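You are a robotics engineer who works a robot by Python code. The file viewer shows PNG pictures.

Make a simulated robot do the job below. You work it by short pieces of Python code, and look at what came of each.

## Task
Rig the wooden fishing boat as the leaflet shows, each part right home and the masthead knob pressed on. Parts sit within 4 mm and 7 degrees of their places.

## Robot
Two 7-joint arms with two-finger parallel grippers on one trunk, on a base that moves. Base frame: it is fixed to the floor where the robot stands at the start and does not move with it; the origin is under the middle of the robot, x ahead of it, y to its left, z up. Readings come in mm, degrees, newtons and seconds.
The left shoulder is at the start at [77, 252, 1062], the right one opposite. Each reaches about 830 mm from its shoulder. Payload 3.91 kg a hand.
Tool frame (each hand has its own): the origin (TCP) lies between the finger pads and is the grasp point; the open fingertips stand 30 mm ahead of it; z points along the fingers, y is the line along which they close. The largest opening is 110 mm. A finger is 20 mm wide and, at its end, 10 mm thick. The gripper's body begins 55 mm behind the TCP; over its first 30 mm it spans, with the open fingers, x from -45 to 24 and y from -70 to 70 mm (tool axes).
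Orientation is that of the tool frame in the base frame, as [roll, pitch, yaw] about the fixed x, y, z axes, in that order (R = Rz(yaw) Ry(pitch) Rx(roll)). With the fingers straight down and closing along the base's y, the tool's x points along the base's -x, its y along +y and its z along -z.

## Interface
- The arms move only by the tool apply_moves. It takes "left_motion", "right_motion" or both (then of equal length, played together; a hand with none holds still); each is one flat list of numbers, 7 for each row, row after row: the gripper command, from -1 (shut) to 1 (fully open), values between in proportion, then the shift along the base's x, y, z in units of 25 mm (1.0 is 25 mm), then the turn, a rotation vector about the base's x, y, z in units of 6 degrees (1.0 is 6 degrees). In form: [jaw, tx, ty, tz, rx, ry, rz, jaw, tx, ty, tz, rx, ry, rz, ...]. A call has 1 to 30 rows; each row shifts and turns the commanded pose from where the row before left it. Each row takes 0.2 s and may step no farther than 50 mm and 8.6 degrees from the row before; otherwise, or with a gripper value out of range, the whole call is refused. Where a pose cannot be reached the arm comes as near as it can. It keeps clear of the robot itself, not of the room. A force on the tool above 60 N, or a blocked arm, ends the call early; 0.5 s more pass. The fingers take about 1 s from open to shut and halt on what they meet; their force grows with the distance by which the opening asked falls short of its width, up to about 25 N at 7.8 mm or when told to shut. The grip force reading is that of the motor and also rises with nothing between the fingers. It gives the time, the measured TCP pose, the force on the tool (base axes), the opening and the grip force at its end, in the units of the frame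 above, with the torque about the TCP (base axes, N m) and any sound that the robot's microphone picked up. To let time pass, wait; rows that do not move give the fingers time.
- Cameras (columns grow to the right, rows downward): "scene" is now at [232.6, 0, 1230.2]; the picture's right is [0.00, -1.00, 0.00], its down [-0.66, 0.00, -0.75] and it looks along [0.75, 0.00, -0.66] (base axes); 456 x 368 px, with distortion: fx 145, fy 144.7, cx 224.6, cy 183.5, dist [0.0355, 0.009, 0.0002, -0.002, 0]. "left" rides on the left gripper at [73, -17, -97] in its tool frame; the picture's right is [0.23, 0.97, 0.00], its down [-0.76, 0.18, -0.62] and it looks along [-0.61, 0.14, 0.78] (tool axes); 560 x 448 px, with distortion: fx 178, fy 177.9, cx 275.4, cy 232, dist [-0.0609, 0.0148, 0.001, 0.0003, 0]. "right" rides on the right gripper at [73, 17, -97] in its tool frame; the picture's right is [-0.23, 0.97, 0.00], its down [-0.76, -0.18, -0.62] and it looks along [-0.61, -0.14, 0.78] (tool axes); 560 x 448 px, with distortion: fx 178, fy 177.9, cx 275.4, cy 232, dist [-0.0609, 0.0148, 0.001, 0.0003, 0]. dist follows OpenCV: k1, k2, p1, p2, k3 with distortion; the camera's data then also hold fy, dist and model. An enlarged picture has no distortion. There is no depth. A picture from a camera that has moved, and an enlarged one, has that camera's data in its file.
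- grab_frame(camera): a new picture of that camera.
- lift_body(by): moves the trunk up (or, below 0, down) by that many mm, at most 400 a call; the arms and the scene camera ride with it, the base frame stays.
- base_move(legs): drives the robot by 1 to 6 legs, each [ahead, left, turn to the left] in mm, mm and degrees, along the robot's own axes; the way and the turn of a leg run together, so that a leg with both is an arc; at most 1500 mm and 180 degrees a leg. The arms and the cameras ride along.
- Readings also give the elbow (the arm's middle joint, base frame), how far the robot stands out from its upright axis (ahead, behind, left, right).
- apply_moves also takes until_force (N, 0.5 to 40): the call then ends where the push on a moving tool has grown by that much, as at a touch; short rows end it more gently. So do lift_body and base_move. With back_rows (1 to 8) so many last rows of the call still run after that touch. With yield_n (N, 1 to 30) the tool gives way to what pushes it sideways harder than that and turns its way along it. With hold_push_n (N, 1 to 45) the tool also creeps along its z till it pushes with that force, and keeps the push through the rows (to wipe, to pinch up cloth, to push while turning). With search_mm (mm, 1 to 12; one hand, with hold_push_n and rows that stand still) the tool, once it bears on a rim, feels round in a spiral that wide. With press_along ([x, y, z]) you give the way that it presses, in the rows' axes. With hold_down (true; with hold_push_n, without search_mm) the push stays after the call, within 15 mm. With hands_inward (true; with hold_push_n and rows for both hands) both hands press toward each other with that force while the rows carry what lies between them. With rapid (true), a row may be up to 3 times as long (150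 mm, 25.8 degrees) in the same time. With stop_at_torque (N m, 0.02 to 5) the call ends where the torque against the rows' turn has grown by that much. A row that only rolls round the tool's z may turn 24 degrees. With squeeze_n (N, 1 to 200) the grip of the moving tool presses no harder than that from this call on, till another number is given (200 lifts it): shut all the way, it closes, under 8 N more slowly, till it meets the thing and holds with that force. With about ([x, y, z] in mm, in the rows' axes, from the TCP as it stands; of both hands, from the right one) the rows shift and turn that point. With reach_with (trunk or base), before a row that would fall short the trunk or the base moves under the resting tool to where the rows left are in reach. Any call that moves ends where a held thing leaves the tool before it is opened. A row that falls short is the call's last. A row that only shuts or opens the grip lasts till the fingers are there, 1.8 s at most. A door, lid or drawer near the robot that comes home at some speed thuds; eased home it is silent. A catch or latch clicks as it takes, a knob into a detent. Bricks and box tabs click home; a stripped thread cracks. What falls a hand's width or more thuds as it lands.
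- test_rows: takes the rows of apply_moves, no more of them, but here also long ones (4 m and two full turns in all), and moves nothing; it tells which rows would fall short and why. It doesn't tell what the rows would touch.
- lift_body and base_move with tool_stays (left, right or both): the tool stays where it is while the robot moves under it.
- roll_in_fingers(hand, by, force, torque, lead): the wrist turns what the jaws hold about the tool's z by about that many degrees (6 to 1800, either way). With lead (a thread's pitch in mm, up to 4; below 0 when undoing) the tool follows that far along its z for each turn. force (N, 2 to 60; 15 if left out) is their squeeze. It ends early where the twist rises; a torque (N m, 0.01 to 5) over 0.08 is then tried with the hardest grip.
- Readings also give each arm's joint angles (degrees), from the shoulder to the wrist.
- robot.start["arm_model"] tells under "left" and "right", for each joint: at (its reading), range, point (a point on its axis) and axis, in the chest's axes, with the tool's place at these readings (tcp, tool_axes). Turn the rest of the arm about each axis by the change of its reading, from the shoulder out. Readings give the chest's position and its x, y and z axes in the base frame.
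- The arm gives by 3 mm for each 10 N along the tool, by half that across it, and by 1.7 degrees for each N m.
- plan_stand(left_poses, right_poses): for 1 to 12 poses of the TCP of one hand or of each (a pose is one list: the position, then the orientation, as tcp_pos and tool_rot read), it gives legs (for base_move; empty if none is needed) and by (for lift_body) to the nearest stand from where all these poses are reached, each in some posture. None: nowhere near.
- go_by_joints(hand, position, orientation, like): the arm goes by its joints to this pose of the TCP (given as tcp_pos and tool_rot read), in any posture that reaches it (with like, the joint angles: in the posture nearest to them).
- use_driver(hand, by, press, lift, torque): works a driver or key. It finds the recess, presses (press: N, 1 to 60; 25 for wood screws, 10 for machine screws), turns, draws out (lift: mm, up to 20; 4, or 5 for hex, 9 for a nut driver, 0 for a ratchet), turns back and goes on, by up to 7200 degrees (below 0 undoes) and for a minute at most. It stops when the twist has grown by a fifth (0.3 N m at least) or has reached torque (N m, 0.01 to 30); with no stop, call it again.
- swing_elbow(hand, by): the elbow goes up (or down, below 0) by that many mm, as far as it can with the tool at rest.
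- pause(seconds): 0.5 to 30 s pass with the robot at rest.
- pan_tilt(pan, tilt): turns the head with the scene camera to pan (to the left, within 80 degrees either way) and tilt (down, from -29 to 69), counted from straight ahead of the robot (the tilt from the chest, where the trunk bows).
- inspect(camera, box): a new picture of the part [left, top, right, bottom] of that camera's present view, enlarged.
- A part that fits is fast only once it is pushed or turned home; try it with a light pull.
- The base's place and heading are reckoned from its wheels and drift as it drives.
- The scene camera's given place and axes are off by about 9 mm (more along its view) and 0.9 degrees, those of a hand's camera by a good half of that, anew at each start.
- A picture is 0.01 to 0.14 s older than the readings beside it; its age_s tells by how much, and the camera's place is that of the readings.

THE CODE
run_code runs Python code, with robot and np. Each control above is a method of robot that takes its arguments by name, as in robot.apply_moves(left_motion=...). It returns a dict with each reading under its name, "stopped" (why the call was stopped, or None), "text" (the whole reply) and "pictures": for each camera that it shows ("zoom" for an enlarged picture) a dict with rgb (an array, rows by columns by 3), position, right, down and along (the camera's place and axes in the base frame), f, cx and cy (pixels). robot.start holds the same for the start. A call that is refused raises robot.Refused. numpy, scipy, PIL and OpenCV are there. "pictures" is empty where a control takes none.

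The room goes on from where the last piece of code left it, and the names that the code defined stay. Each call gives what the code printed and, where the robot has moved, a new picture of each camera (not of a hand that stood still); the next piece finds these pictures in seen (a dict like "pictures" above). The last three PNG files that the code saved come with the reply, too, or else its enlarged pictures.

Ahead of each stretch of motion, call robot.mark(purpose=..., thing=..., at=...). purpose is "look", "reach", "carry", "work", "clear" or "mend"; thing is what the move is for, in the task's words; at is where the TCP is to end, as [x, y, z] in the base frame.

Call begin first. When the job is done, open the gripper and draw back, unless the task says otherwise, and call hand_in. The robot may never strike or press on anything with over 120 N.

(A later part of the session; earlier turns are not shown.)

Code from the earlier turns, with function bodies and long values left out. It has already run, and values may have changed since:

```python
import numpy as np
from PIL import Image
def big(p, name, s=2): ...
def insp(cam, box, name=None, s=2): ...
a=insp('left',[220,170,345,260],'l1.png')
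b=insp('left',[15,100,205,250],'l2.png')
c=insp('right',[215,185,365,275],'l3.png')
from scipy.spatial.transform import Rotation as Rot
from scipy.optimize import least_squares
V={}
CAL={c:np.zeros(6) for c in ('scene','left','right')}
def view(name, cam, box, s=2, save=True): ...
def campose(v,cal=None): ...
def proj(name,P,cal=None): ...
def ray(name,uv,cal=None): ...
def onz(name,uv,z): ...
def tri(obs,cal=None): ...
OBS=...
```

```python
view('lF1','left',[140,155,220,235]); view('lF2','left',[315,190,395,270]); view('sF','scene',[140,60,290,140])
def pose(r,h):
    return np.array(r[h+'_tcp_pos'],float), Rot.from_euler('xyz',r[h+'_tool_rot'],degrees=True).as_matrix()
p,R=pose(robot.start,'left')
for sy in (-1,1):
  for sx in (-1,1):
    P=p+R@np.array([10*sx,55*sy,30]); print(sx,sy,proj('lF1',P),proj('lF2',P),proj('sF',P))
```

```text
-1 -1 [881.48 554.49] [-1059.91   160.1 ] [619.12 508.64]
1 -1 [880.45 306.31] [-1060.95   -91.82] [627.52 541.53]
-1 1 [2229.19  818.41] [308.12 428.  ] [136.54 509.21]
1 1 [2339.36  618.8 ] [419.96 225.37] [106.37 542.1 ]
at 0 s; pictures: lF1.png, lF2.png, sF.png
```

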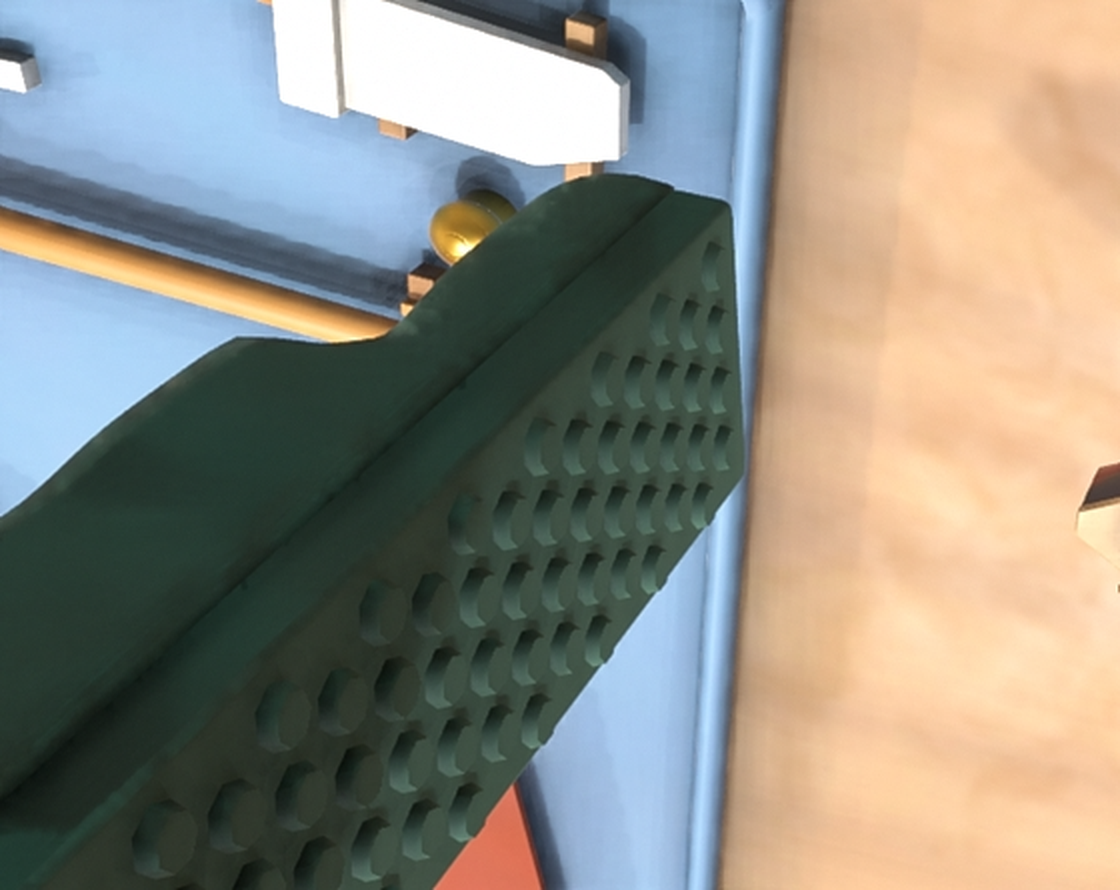

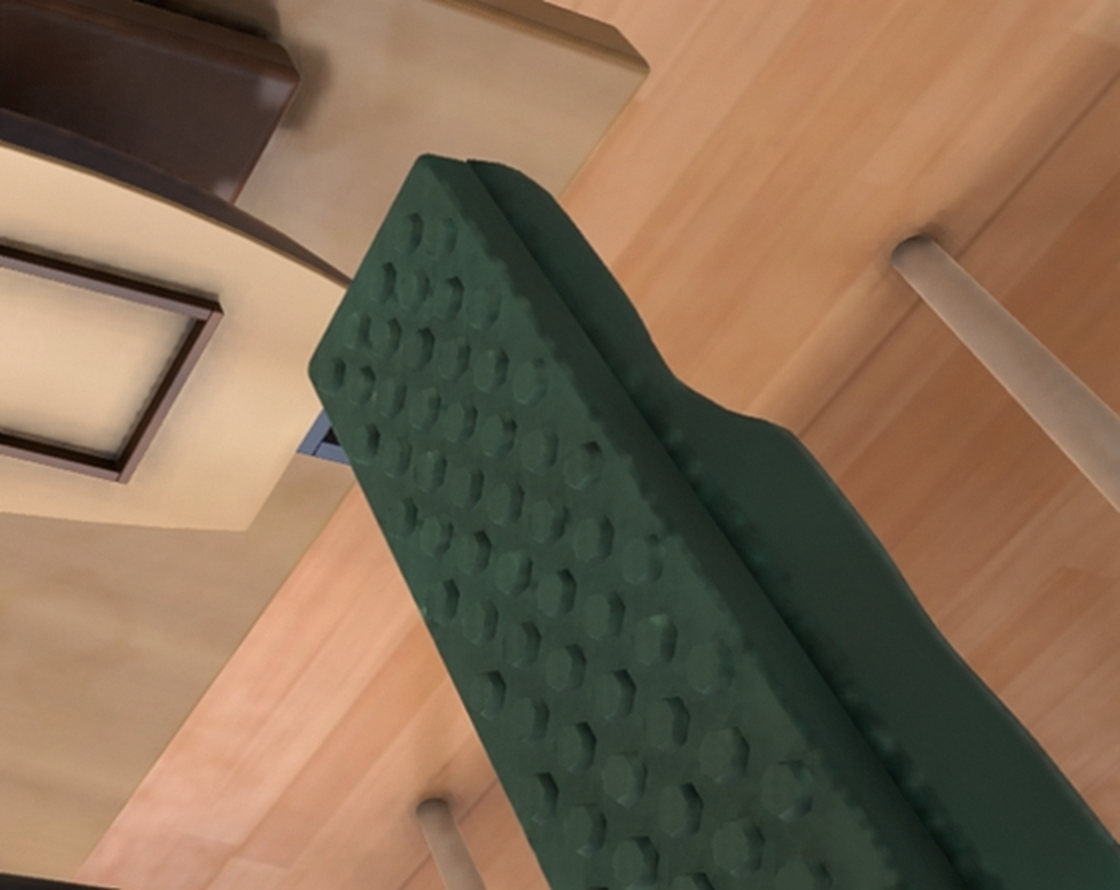

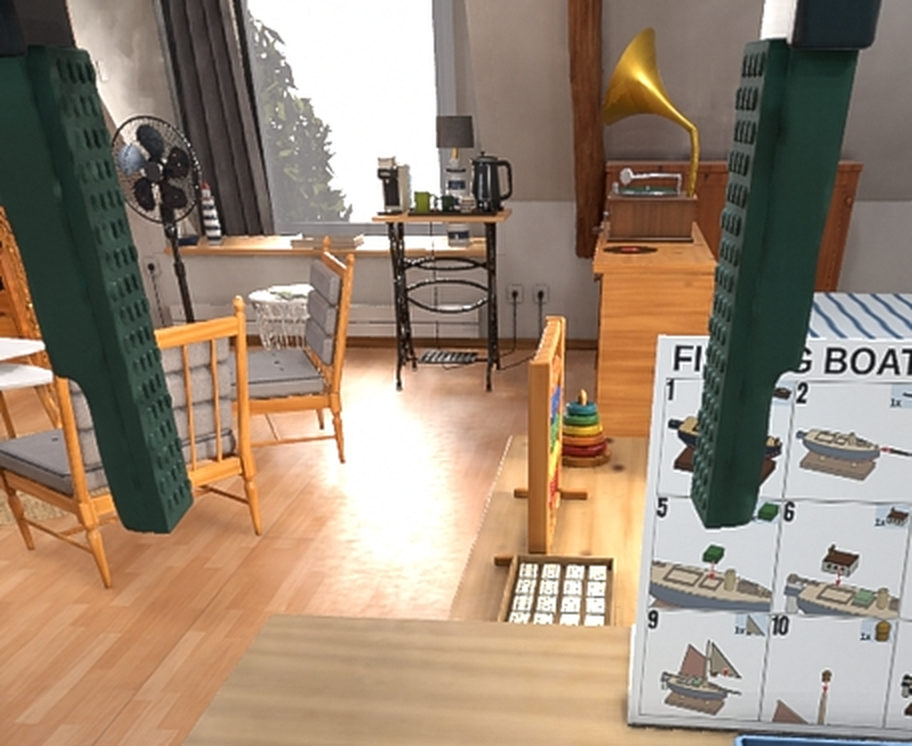

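```python
view('rF1','right',[170,185,250,265]); view('rF2','right',[325,155,405,235]); view('sF2','scene',[145,100,275,140])
p,R=pose(robot.start,'right')
for sy in (-1,1):
  for sx in (-1,1):
    P=p+R@np.array([10*sx,55*sy,30]); print(sx,sy,proj('rF1',P),proj('rF2',P))
```

```text
-1 -1 [680.34 496.29] [-1021.95   830.16]
1 -1 [571.66 295.39] [-1128.9    632.48]
-1 1 [2044.55  231.89] [320.38 570.  ]
1 1 [2048.12  -16.42] [323.89 325.67]
at 0 s; pictures: rF1.png, rF2.png, sF2.png
```

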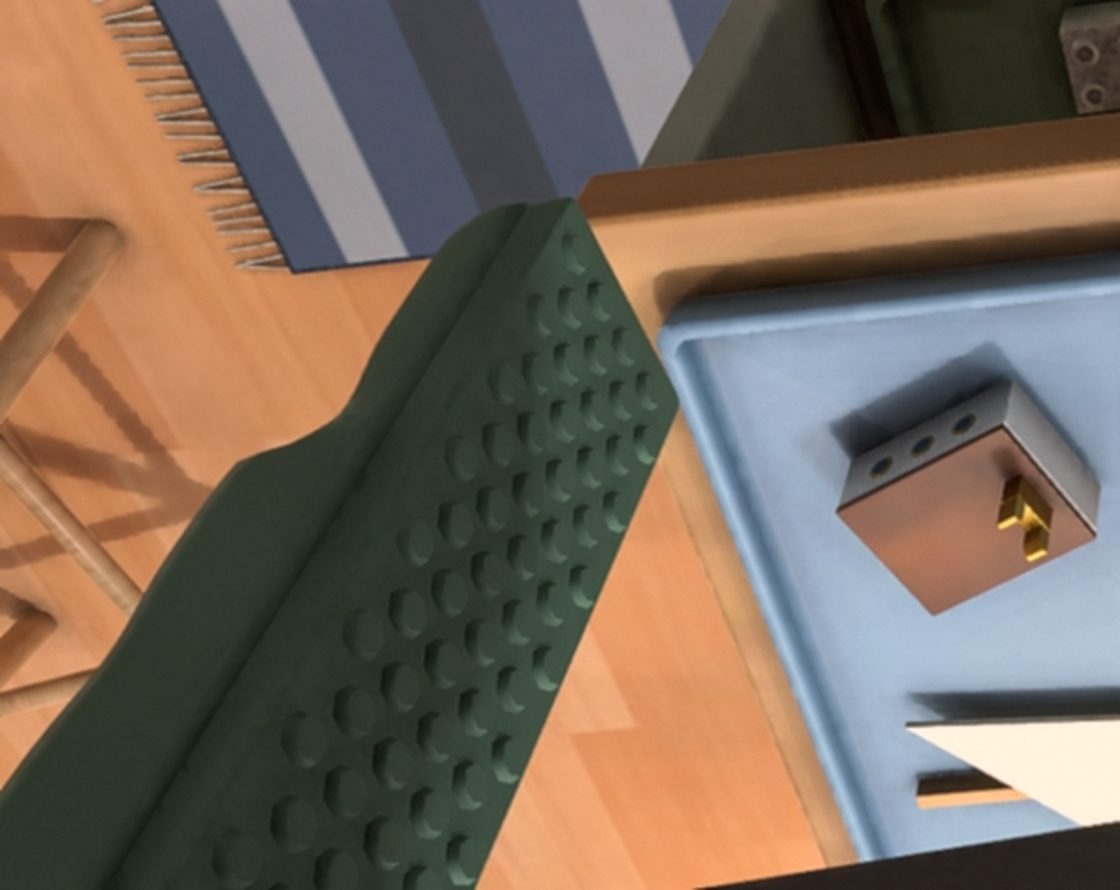

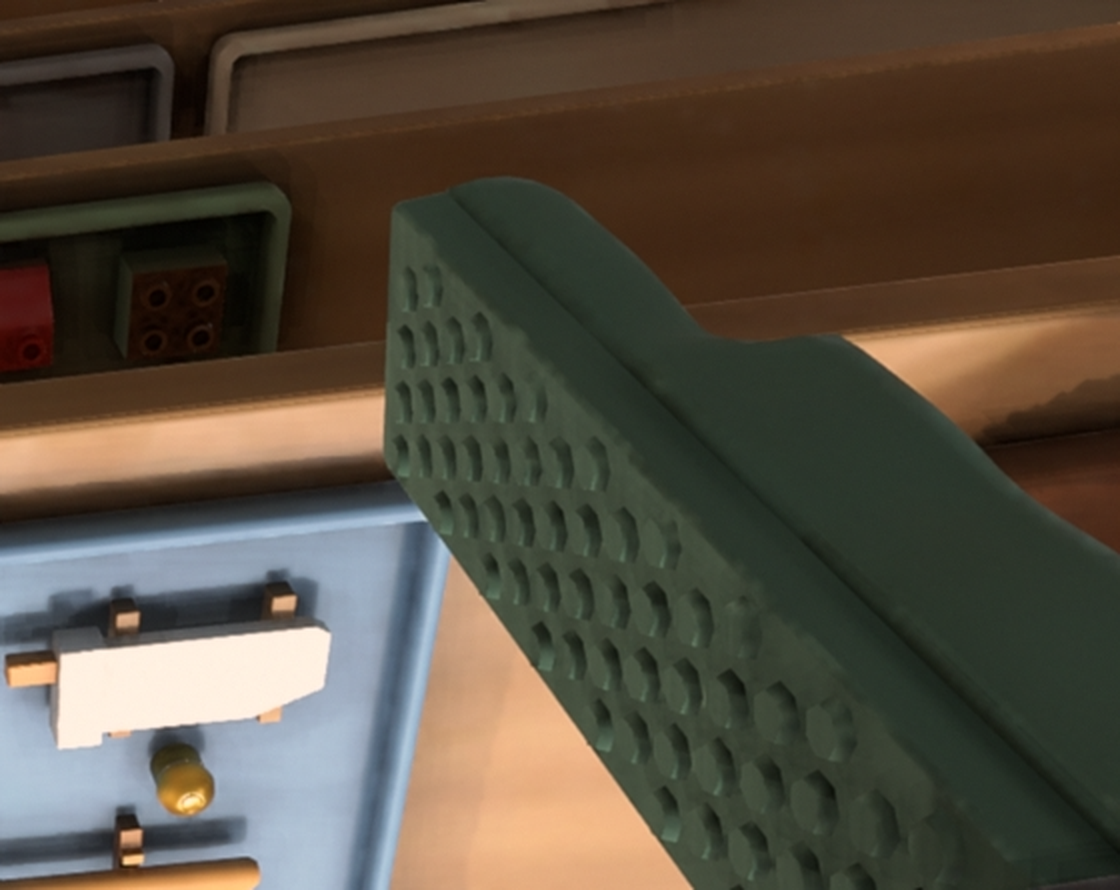

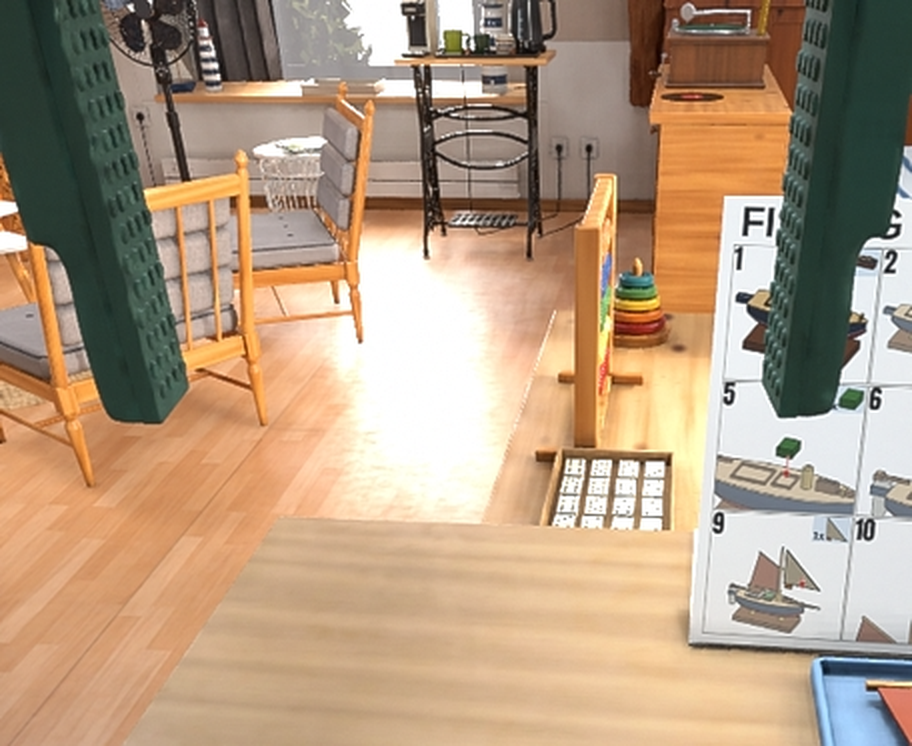

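```python
OBS.update({
 'jib_tip':{'sT':(718,342),'lT':(202,389),'rT':(192,597)},
 'jib_tack':{'sT':(422,309),'lT':(596,518),'rT':(519,589)},
 'cabR_1':{'sT':(749,398),'lT':(177,285),'rT':(212,521),'rF1':(934,615)},
 'cabR_2':{'sT':(841,463),'lT':(72,157),'rT':(147,452),'rF1':(836,511)},
 'cabR_3':{'sT':(752,494),'lT':(215,143),'rT':(258,391),'rF1':(1002,425)},
 'cabR_4':{'sT':(665,425),'lT':(312,273),'rT':(320,468),'rF1':(1095,538)},
 'bs_tipF':{'sT':(375,417),'lT':(697,387),'rT':(629,428)},
 'bs_endF':{'sT':(601,417),'lT':(397,321),'rT':(359,475)},
 'til_hole':{'sT':(451,462),'lT':(613,298),'rT':(564,379)},
 'rud_collF':{'sT':(274,428),'lT':(829,393),'rT':(784,387),'lF1':(281,102),'rF2':(59,748)},
 'tab_NL':{'rB':(1033,25),'lF2':(650,70)},
 'stand_NS':{'sB':(177,514),'lB':(1001,279),'rB':(702,166),'lF2':(300,76)},
 'hatchF_NS':{'sB':(411,321),'lB':(688,418),'rB':(537,436)},
 'hatchF_NB':{'sB':(505,324),'lB':(564,387),'rB':(402,451)},
 'hatchF_FS':{'sB':(436,250),'lB':(633,543)},
 'hatchF_FB':{'sB':(523,252),'lB':(516,515)},
 'slot_FS':{'sB':(613,255),'lB':(391,462)},
 'slot_FB':{'sB':(711,257),'lB':(251,427)},
})
OBS['cab_NS']['lF2']=(224,311); OBS['cab_FS']['lF2']=(125,484); OBS['stern_F']['lF2']=(247,529)
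# finger observations: (view, hand pose, sx, sy, opening, uv)
pl,Rl=pose(robot.start,'left'); pr,Rr=pose(robot.start,'right')
FOBS=[('lF1',pl,Rl,-1,-1,110,(745,470)),('lF1',pl,Rl,1,-1,110,(730,202)),('lF2',pl,Rl,-1,1,110,(307,372)),('lF2',pl,Rl,1,1,110,(423,152)),
      ('rF1',pr,Rr,-1,-1,110,(680,401)),('rF1',pr,Rr,1,-1,110,(574,197)),('rF2',pr,Rr,-1,1,110,(384,463)),('rF2',pr,Rr,1,1,110,(392,205)),
      ('sF2',pl,Rl,-1,-1,110,(763,383)),('sF2',pl,Rl,1,-1,110,(779,417)),('sF2',pl,Rl,-1,1,110,(189,387)),('sF2',pl,Rl,1,1,110,(162,423))]
PT={}
PLANES=[['cab_NS','cab_FS','cab_FB','cab_NB','hatchF_NS','hatchF_NB','hatchF_FS','hatchF_FB'],['cabR_1','cabR_2','cabR_3','cabR_4'],['jib_tip','jib_tack']]
def BA(verbose=True):
    global CAL,PT,FG
    names=list(OBS); P0=np.array([tri(OBS[k])[0] for k in names]); cams=['scene','left','right']
    def res(x,split=False):
        cal={c:x[6*i:6*i+6] for i,c in enumerate(cams)}; fg=x[18:22]; P=x[22:].reshape(-1,3); r=[];lab=[]
        for c in cams:
            s=(np.array([5,5,8,.6,.6,.6]) if c=='scene' else np.array([3,3,5,.35,.35,.35])); r+=list(cal[c]/s); lab+=[('prior',c)]*6
        r+=list((fg-[10,0,30,0])/[.7,.7,.7,.3]); lab+=[('fg','')]*4
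        for (n,p,R,sx,sy,w,uv) in FOBS:
            Q=p+R@np.array([fg[0]*sx+fg[3],(w/2+fg[1])*sy,fg[2]]); d=np.linalg.norm(Q-V[n]['pos'])
            r+=list((proj(n,Q,cal)-uv)/(V[n]['f']/d*0.5)); lab+=[('fing',n)]*2
        for k,Q in zip(names,P):
            for n,uv in OBS[k].items():
                d=np.linalg.norm(Q-V[n]['pos']); sg=np.hypot(1.5,V[n]['f']/d*0.3)
                r+=list((proj(n,Q,cal)-uv)/sg); lab+=[(k,n)]*2
        for pl_ in PLANES:
            z=np.array([P[names.index(k)][2] for k in pl_]); r+=list((z-z.mean())/0.3); lab+=[('plane',k) for k in pl_]
        return (np.array(r),lab) if split else np.array(r)
    x0=np.r_[np.concatenate([CAL[c] for c in cams]),[10,0,30,0],P0.ravel()]
    s=least_squares(res,x0,loss='soft_l1',f_scale=1.5)
    CAL={c:s.x[6*i:6*i+6] for i,c in enumerate(cams)}; FG=s.x[18:22]; PT=dict(zip(names,s.x[22:].reshape(-1,3)))
    cov=np.linalg.inv(s.jac.T@s.jac); sd=np.sqrt(np.diag(cov))
    r,lab=res(s.x,True)
    if verbose:
        for i,c in enumerate(cams): print(c,CAL[c],sd[6*i:6*i+6])
        print('FG',FG,'rms',np.sqrt((r**2).mean()))
        print([(l,round(v,1)) for l,v in zip(lab,r) if abs(v)>2])
        for i,k in enumerate(names): print(k,PT[k],sd[22+3*i:25+3*i])
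BA()
```

```text
scene [-16.52   1.12   4.     0.06   0.18   0.54] [0.71 1.56 1.56 0.3  0.18 0.12]
left [ 2.93  4.02 11.85  0.19  0.53  0.46] [0.55 0.88 1.33 0.27 0.19 0.13]
right [-1.88  5.62  4.65 -0.57 -0.1  -0.03] [0.44 0.9  1.43 0.25 0.14 0.1 ]
FG [ 9.62  0.42 30.02  0.07] rms 0.5681409024076927
[(('prior', 'scene'), np.float64(-3.3)), (('prior', 'left'), np.float64(2.4))]
mast_hole [586.96  65.6  955.3 ] [2.39 0.95 2.55]
cab_NS [570.46 192.88 925.94] [2.08 1.39 2.12]
cab_FS [620.64 189.85 926.02] [2.36 1.43 2.13]
cab_FB [616.52 127.87 926.01] [2.25 1.17 2.1 ]
cab_NB [566.34 130.42 926.05] [2.   1.14 2.09]
stern_N [564.51 230.3  920.99] [2.47 2.05 2.49]
stern_F [631.37 226.1  921.7 ] [2.69 1.9  2.53]
rud_NS [592.81 265.57 921.38] [2.74 2.43 2.66]
rud_FS [608.23 264.52 921.46] [2.81 2.45 2.67]
jib_tip [ 622.66 -502.76  835.56] [2.95 1.88 3.06]
jib_tack [ 651.23 -356.64  835.54] [3.   1.38 3.03]
cabR_1 [ 570.55 -472.94  848.65] [2.72 1.59 2.87]
cabR_2 [ 529.28 -485.59  848.52] [2.53 1.56 2.88]
cabR_3 [ 512.29 -432.33  848.32] [2.37 1.31 2.84]
cabR_4 [ 554.   -420.02  848.44] [2.55 1.31 2.83]
bs_tipF [ 575.1  -295.47  831.86] [2.4  1.17 2.59]
bs_endF [ 573.47 -410.33  832.37] [2.64 1.52 2.94]
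til_hole [ 542.42 -316.87  835.31] [2.32 1.16 2.59]
rud_collF [ 559.98 -233.63  842.34] [2.13 0.97 2.2 ]
tab_NL [535.37 325.24 819.92] [2.69 2.87 3.32]
stand_NS [548.72 225.36 841.62] [2.41 1.85 2.78]
hatchF_NS [569.67 121.56 925.96] [2.   1.11 2.08]
hatchF_NB [567.51  86.93 925.88] [1.96 1.   2.07]
hatchF_FS [611.92 118.86 925.95] [2.28 1.14 2.11]
hatchF_FB [609.86  84.55 925.97] [2.25 1.04 2.11]
slot_FS [592.48  47.09 937.95] [2.52 0.95 2.75]
slot_FB [588.85  10.33 939.48] [2.43 0.88 2.68]
at 0 s; pictures: none, as the robot has not moved
```

```python
for k,uv,z in [('hatch TL',(440,137),838),('hatch TR',(494,138),838),('hatch NR',(507,158),838),('hatch NL',(443,155),838),
  ('jib head',(362,170),835.5),('peak',(73,145),835),('throat',(250,151),835),('ringU',(262,154),833),('ringL',(304,244),833),('boomF',(290,249),835),('boomA',(165,292),835),
  ('mast foot',(132,349),838),('mast top',(573,377),838),('knob',(187,395),840),('til end',(365,511),832),('rud foot',(133,445),840),('peg',(314,470),838),
  ('trayNL',(85,522),834),('trayFL',(22,120),834),('trayFR',(586,146),834)]:
    print(k,onz('sT',uv,z))
view('rW','right',[230,0,450,170]); view('sW','scene',[110,200,430,368])
print(onz('sB',(0,580),820),onz('sB',(900,650),820),onz('sT',(900,625),820))
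```

```text
hatch TL [ 823.43 -453.03  838.  ]
hatch TR [ 821.57 -489.65  838.  ]
hatch NR [ 797.15 -484.97  838.  ]
hatch NL [ 801.41 -443.79  838.  ]
jib head [ 788.26 -383.67  835.5 ]
peak [ 822.13 -197.73  835.  ]
throat [ 812.75 -317.63  835.  ]
ringU [ 811.91 -326.22  833.  ]
ringL [ 713.75 -315.02  833.  ]
boomF [ 706.65 -302.87  835.  ]
boomA [ 668.63 -214.96  835.  ]
mast foot [ 619.48 -181.28  838.  ]
mast top [ 595.71 -406.35  838.  ]
knob [ 583.94 -199.16  840.  ]
til end [ 517.23 -263.51  832.  ]
rud foot [ 551.55 -162.25  840.  ]
peg [ 536.78 -245.58  838.  ]
trayNL [ 511.3  -130.05  834.  ]
trayFL [ 856.5  -169.17  834.  ]
trayFR [ 816.6  -552.73  834.  ]
[533.46 298.32 820.  ] [496.86 -60.49 820.  ] [ 463.3  -478.09  820.  ]
at 0 s; pictures: rW.png, sW.png
```

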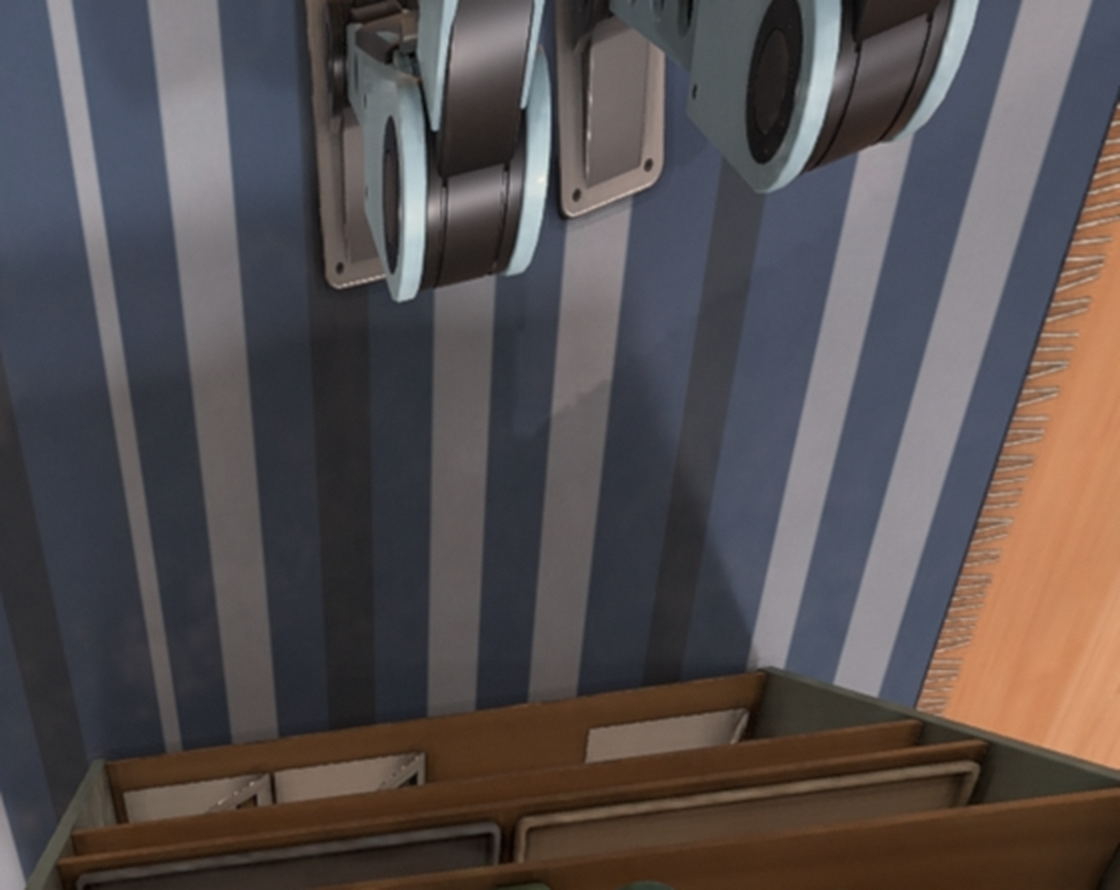

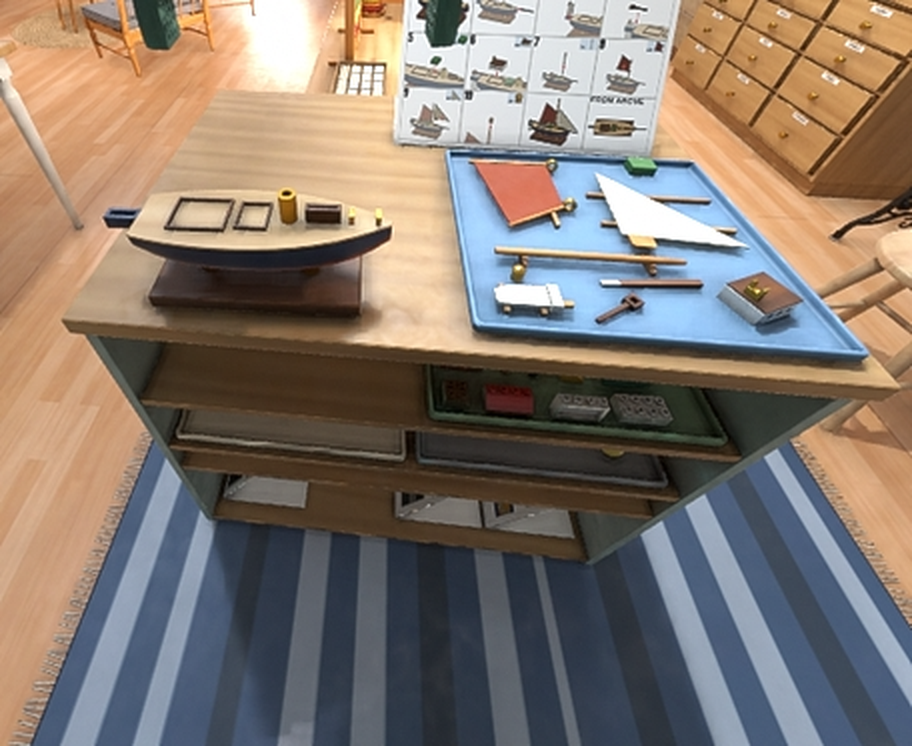

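```python
AM=robot.start['arm_model']
def fk(h,q,full=False):
    m=AM[h]; R=np.eye(3); t=np.zeros(3); pts=[]
    for i in range(7):
        p=np.array(m['point'][i]); a=np.array(m['axis'][i]); a=a/np.linalg.norm(a)
        pts.append(R@p+t)
        Ri=Rot.from_rotvec(a*np.radians(q[i]-m['at'][i])).as_matrix()
        t=t+R@(p-Ri@p); R=R@Ri
    P=R@np.array(m['tcp'])+t; RR=R@np.array(m['tool_axes']).T
    return (P,RR,np.array(pts)) if full else (P,RR)
def chest(r): return np.array(r['chest position'],float), np.array(r['chest axes'],float).T
def ik(h,P,R,ch,q0=None,n=6,seed=0):
    c,Rc=ch; Pc=Rc.T@(np.array(P)-c); Rt=Rc.T@R; rng=np.array(AM[h]['range']); mid=rng.mean(1); half=(rng[:,1]-rng[:,0])/2
    def res(q):
        p,r=fk(h,q); return np.r_[p-Pc,np.degrees(Rot.from_matrix(r@Rt.T).as_rotvec())*3,0.5*((q-mid)/half)**3]
    rs=np.random.default_rng(seed); out=[]
    for k in range(n):
        x=np.clip(q0,rng[:,0]+.1,rng[:,1]-.1) if (q0 is not None and k==0) else mid+half*rs.uniform(-.7,.7,7)
        s=least_squares(res,x,bounds=(rng[:,0],rng[:,1]),max_nfev=60); out.append((s.cost,np.linalg.norm(s.fun[:6]),s.x))
    out.sort(key=lambda a:a[0]); return out[0][1],out[0][2]
def unit(v): v=np.array(v,float); return v/np.linalg.norm(v)
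def RZX(z,x):
    z=unit(z); x=np.array(x,float); x=unit(x-z*(x@z)); return np.c_[x,np.cross(z,x),z]
def eul(R): return Rot.from_matrix(R).as_euler('xyz',degrees=True)
s20,c20=np.sin(np.radians(20)),np.cos(np.radians(20))
POS=[('bs pick','right',(573,-315,856),RZX([0,0,-1],[0,-1,0])),('bs put','right',(581,-85,952),RZX([0,0,-1],[0,1,0])),
('rud put','left',(600,250,955),RZX([0,0,-1],[-1,0,0])),
('til put R','right',(600,235,965),RZX([0,s20,-c20],[0,-1,0])),('til pick L','left',(530,-295,856),RZX([0,-s20,-c20],[0,1,0])),
('hatch pick','right',(800,-467,860),RZX([s20,0,-c20],[-1,0,0])),('hatch put','right',(590,95,957),RZX([0,s20,-c20],[0,-1,0])),
('cab put','right',(593,160,960),RZX([0,0,-1],[0,-1,0])),
('mast put','right',(575,54,1020),RZX([.7,.7,-.5],[0,0,1])),
('main pick','right',(760,-280,856),RZX([0,0,-1],[0,-1,0])),('main put','right',(560,100,1180),RZX([1,0,0],[0,-1,0])),
('jib put','left',(585,-20,1015),RZX([0,s20,-c20],[0,-1,0])),('knob put','right',(587,66,1165),RZX([0,0,-1],[-1,0,0]))]
c0,Rc0=chest(robot.start)
for d in [(130,0),(170,-30)]:
    print(d)
    for n,h,P,R in POS:
        e,q=ik(h,P,R,(c0+np.array([*d,0]),Rc0),n=3); print('  ',n,round(e,1),q.round(0))
r=robot.plan_stand(left_poses=[list(map(float,P))+eul(R).tolist() for n,h,P,R in POS if h=='left'],right_poses=[list(map(float,P))+eul(R).tolist() for n,h,P,R in POS if h=='right']); print(r['text'])
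```

```text
(130, 0)
   bs pick 0.0 [118.  66. -88. 120. -92.  89. 144.]
   bs put 0.0 [137.  28. -93. 110. -77.  90.  -9.]
   rud put 0.0 [139.  53. -96. 113. 102. -93.  60.]
   til put R 0.0 [129. -18. -83.  60.  97. -78. -11.]
   til pick L 11.8 [117. -23. -90.  67.  84. -67.   0.]
   hatch pick 0.0 [105.  -6.  64.  65. -48. -91. -50.]
   hatch put 0.0 [112.   4. -65.  94.  82. -94.  -4.]
   cab put 0.0 [130. -15. -83.  65.  95. -98.  -9.]
   mast put 0.0 [ 101.   18.  -62.  132.   35.  -83. -128.]
   main pick 0.0 [124.  37. -95.  71. -87.  86. 124.]
   main put 4.8 [ 100.  -23.  -59.  113.  -35. -115.  -51.]
   jib put 132.7 [-37. 147.  90. 116. -75.  80.  -7.]
   knob put 0.0 [ 155.   -4.  -82.   63.  118. -108.   74.]
(170, -30)
   bs pick 0.0 [118.  66. -88. 129. -93.  89. 153.]
   bs put 0.0 [137.  24. -91. 115. -76.  89.  -0.]
   rud put 0.0 [131.  62. -85. 122. 100. -99.  61.]
   til put R 0.0 [130. -22. -84.  62.  97. -77.  -6.]
   til pick L 0.0 [115. -20. -89.  78.  80. -72.   9.]
   hatch pick 0.0 [  95.  -10.   51.   82.  -38. -102.  -49.]
   hatch put 0.0 [116.   1. -71.  97.  84. -90.   3.]
   cab put 0.0 [136. -19. -89.  66. 103. -92.  -4.]
   mast put 0.0 [ 108.   13.  -70.  134.   32.  -87. -116.]
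   main pick 0.0 [124.  40. -96.  85. -88.  86. 134.]
   main put 27.4 [ 103.  -23.  -65.  115.  -32. -115.  -45.]
   jib put 108.2 [-34. 147.  90. 120. -70.  85.  -4.]
   knob put 0.0 [ 158.   -6.  -83.   66.  -58.  106. -100.]
legs: None
by: None
at 0 s; pictures: scene
```

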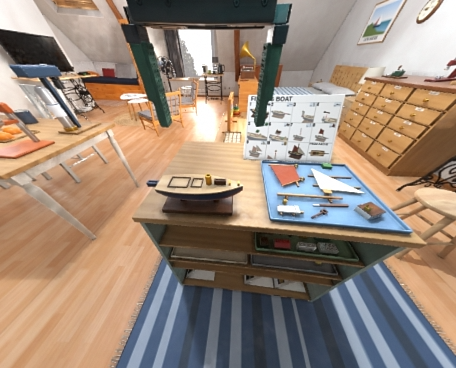

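```python
def sc(a): return np.sin(np.radians(a)),np.cos(np.radians(a))
s30,c30=sc(30); s45,c45=sc(45)
POS=[('bs put','right',(581,-85,952),RZX([0,0,-1],[0,1,0])),
('rud put','left',(600,250,955),RZX([0,0,-1],[-1,0,0])),
('til put R','right',(600,225,965),RZX([0,s20,-c20],[0,-1,0])),('til pick L','left',(530,-280,856),RZX([.4*s20,-.9*s20,-c20],[0,1,0])),
('til pick R','right',(525,-280,856),RZX([.4*s20,-.9*s20,-c20],[-.4,.9,0])),
('hatch pick','right',(800,-467,860),RZX([s20,0,-c20],[-1,0,0])),
('cab put','right',(593,160,960),RZX([0,0,-1],[0,-1,0])),
('mast put','right',(575,54,1020),RZX([.5,.7,-.5],[0,0,1])),
('main hi','left',(592,150,1200),RZX([0,-c20,-s20],[0,0,1])),('main lo','left',(592,150,1000),RZX([0,-c20,-s20],[0,0,1])),
('jib put','left',(585,-20,1050),RZX([0,0,-1],[0,-1,0])),('knob put','right',(587,66,1180),RZX([.35,.35,-.87],[-1,-1,0]))]
for d in [(130,0),(160,0),(160,-40)]:
    print(d)
    for n,h,P,R in POS:
        e,q=ik(h,P,R,(c0+np.array([*d,0]),Rc0),n=5); print('  ',n,round(e,1),q.round(0))
r=robot.plan_stand(left_poses=[list(map(float,P))+eul(R).tolist() for n,h,P,R in POS if h=='left' and 'til' not in n],right_poses=[list(map(float,P))+eul(R).tolist() for n,h,P,R in POS if h=='right']); print(r['text'])
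```

```text
(130, 0)
   bs put 0.0 [137.  28. -93. 110. -77.  90.  -9.]
   rud put 0.0 [139.  53. -96. 113. 102. -93.  60.]
   til put R 0.0 [127. -16. -80.  63.  94. -80. -10.]
   til pick L 4.8 [117. -23. -90.  72.  75. -72.   5.]
   til pick R 0.0 [ 129.   57. -103.  136. -104.   98.  -35.]
   hatch pick 0.0 [105.  -6.  64.  65. -48. -91. -50.]
   cab put 0.0 [130. -15. -83.  65.  95. -98.  -9.]
   mast put 0.0 [ 112.   25.  -69.  130.   49.  -67. -130.]
   main hi 0.0 [117.  51. -45. 104. -46.  69. -29.]
   main lo 0.0 [ 81.  55. -36. 115. -57.  62. -45.]
   jib put 0.0 [150.   9. -93.  89. 117. -92. 169.]
   knob put 0.0 [146.   9. -67.  91.  95. -93.  42.]
(160, 0)
   bs put 0.0 [137.  29. -92. 116. -76.  90.  -4.]
   rud put 0.0 [134.  56. -88. 120. 101. -97.  64.]
   til put R 0.0 [127. -14. -81.  71.  93. -79.  -4.]
   til pick L 5.4 [116. -23. -90.  77.  73. -73.  10.]
   til pick R 0.0 [ 128.   59. -102.  142. -104.  100.  -31.]
   hatch pick 0.0 [106. -10.  68.  75. -51. -93. -57.]
   cab put 0.0 [133. -14. -87.  72. 100. -94.  -3.]
   mast put 0.0 [ 113.   25.  -70.  135.   47.  -71. -124.]
   main hi 0.0 [115.  53. -41. 110. -47.  68. -24.]
   main lo 0.0 [ 77.  58. -34. 122. -57.  59. -43.]
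   jib put 0.0 [155.  10. -97.  95. 122. -87. 172.]
   knob put 0.0 [146.   9. -64.  96.  95. -95.  48.]
(160, -40)
   bs put 0.0 [137.  22. -92. 111. -76.  89.  -1.]
   rud put 0.0 [132.  62. -87. 119. 100. -98.  58.]
   til put R 0.0 [130. -22. -83.  59.  97. -77.  -8.]
   til pick L 0.0 [117. -17. -90.  86.  73. -75.  13.]
   til pick R 0.0 [ 130.   49. -105.  141. -101.   99.  -23.]
   hatch pick 0.0 [  91.   -7.   44.   80.  -31. -105.  -42.]
   cab put 0.0 [135. -22. -89.  61. 102. -93.  -7.]
   mast put 0.0 [ 112.   17.  -70.  130.   44.  -74. -124.]
   main hi 0.0 [115.  59. -42. 108. -40.  71. -31.]
   main lo 0.0 [ 71.  61. -26. 120. -52.  64. -48.]
   jib put 61.1 [-31. 147.  90. 115. -65.  79.  -7.]
   knob put 0.0 [151.   4. -71.  90.  98. -89.  47.]
legs: [[150.0, 0.0, 0.0], [0.0, 0.0, 15.0]]
by: 100.0
at 0 s; pictures: scene
```

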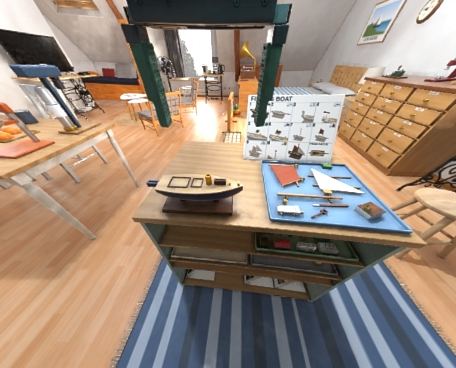

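```python
for v in V.values(): v['ep']=0
robot.mark(purpose='reach',thing='bowsprit',at=[445,-305,1160])
r=robot.base_move(legs=[[140,0,0]]); print(r['text']); LAST=r
```

```text
time: 1.9
left_tcp_pos: [569.7, 30.7, 1189.7]
left_tool_rot: [-179.9, 0.0, 180.0]
left_ft_force: [0.3, 0.1, 0.4]
left_ft_torque: [-0.01, -0.04, 0.0]
left_gripper_width: 109.9
left_grasp_force: 0.1
left_joint angles: [152.4, 12.2, -72.9, 81.4, -61.5, 115.2, -99.7]
left_elbow: [497.8, 291.7, 1237.7]
right_tcp_pos: [446.0, -306.0, 1161.7]
right_tool_rot: [180.0, 0.1, 180.0]
right_ft_force: [-0.1, -0.6, -0.4]
right_ft_torque: [-0.02, 0.02, 0.01]
right_gripper_width: 109.9
right_grasp_force: 0.0
right_joint angles: [33.1, 124.4, 41.4, 120.0, 141.5, -101.5, 48.8]
right_elbow: [238.7, -516.7, 1270.6]
trunk travel left (down, up): [-325.0, 189.0]
robot x, y, heading: [140.4, 2.0, 0.2]
stands out: [477.0, 312.0, 367.0, 595.0]
chest position: [199.6, -0.3, 1073.2]
chest axes: [[0.8459, 0.001, -0.5333], [-0.0012, 1.0, 0.0], [0.5333, 0.0007, 0.8459]]
head pan, tilt: [0.0, 41.0]
at 2 s; pictures: scene, right, left
```

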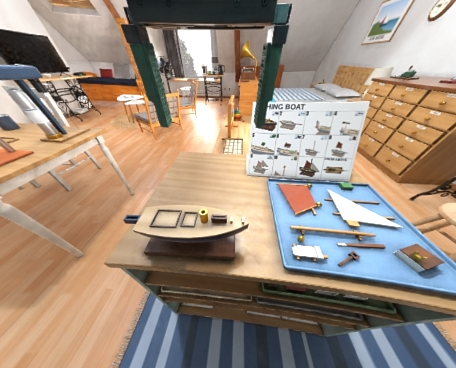

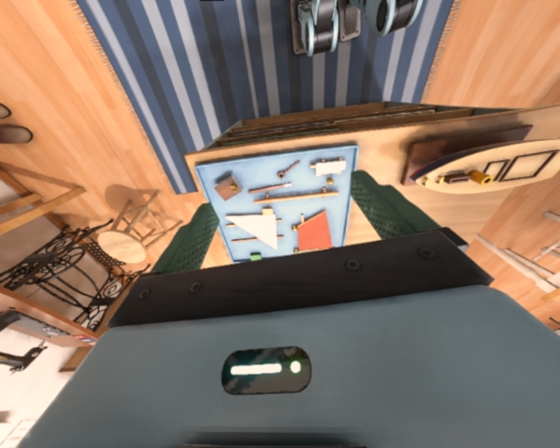

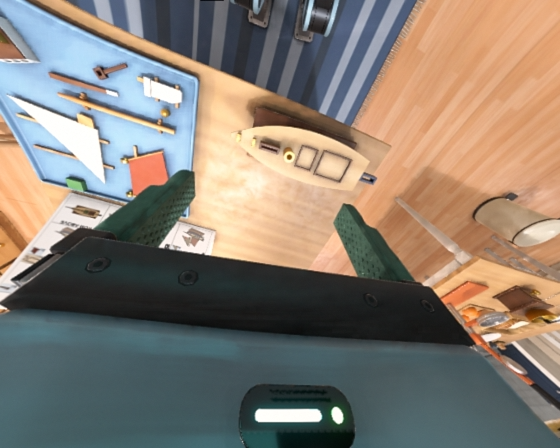

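```python
EP=1
_view=view
def view(name,cam,box,s=2,save=True):
    v=_view(name,cam,box,s,save); v['ep']=EP; v['st']=(cam,tuple(np.round(v['pos'],1))); return v
view('s1a','scene',[120,190,200,250]); view('s1b','scene',[182,190,258,250]); view('l1a','left',[225,110,315,185])
for n in ('s1a','l1a'): print(V[n]['pos'])
```

```text
[ 372.     0.  1230.3]
[ 498.    13.  1286.3]
at 2 s; pictures: s1a.png, s1b.png, l1a.png
```

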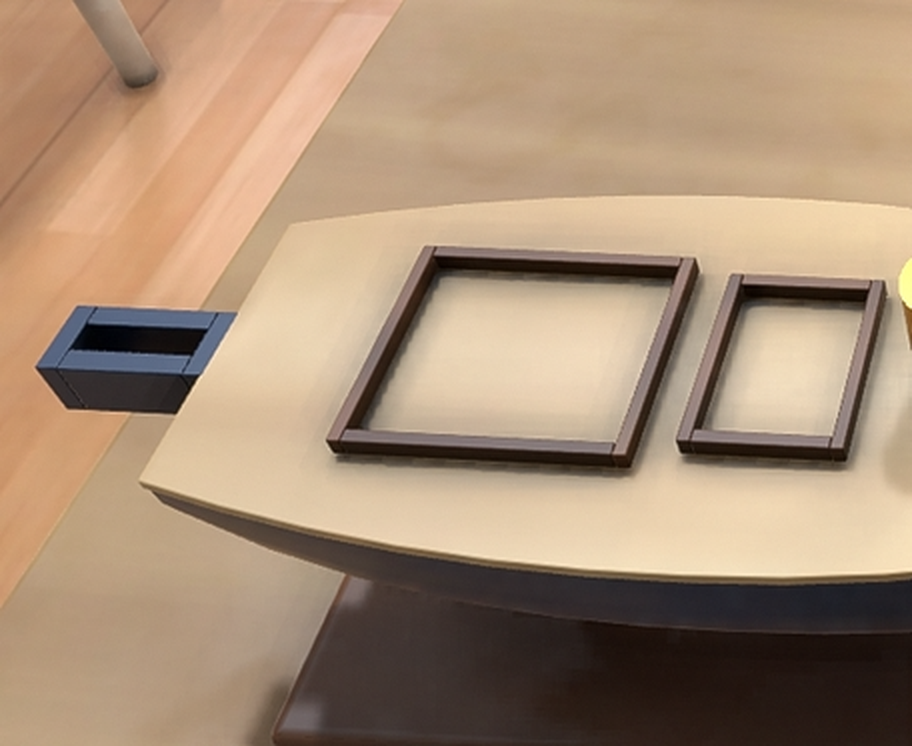

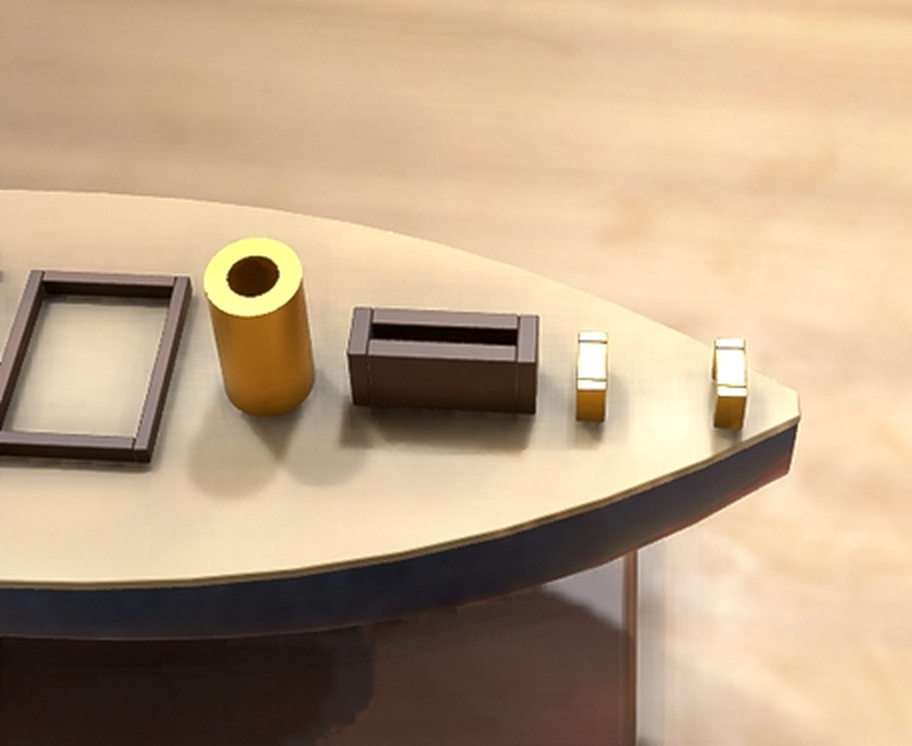

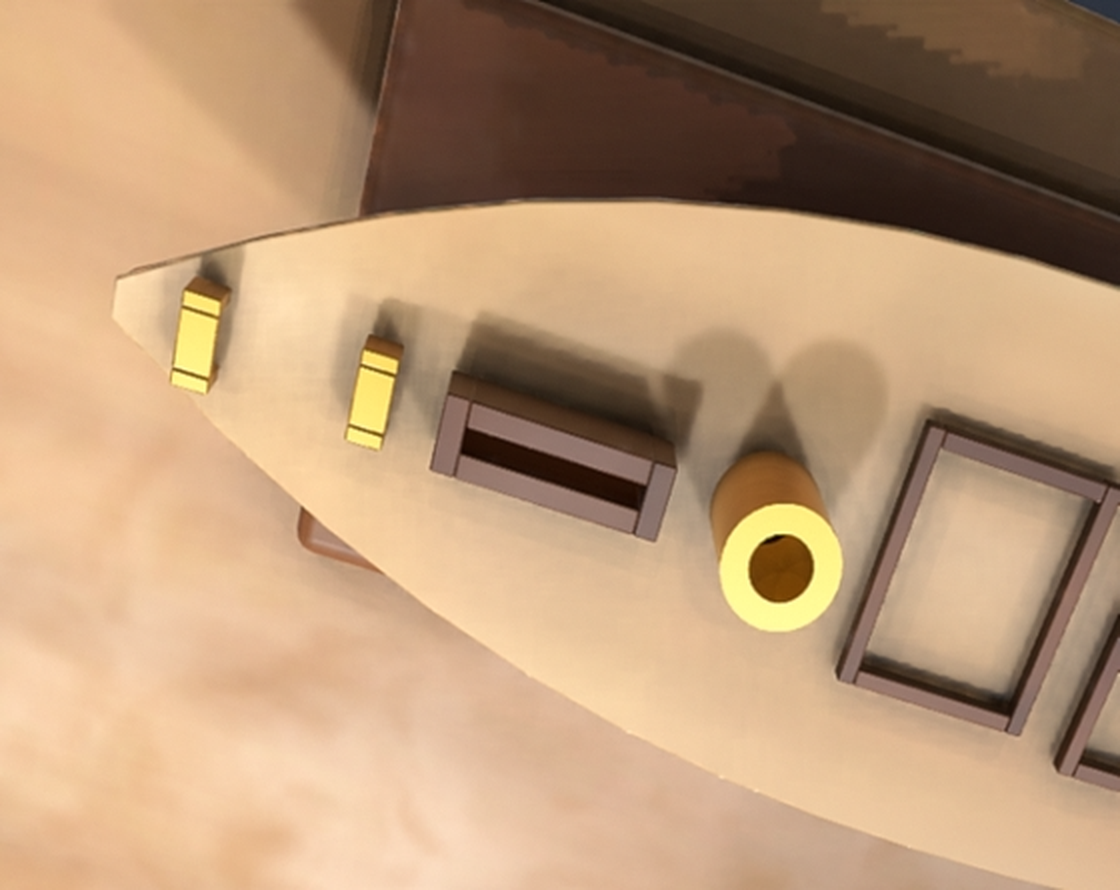

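```python
view('l1b','left',[290,130,385,205]); view('r1a','right',[405,145,505,210]); view('r1b','right',[470,125,560,200])
print(V['r1a']['pos'])
```

```text
[ 371.7 -288.7 1258.3]
at 2 s; pictures: l1b.png, r1a.png, r1b.png
```

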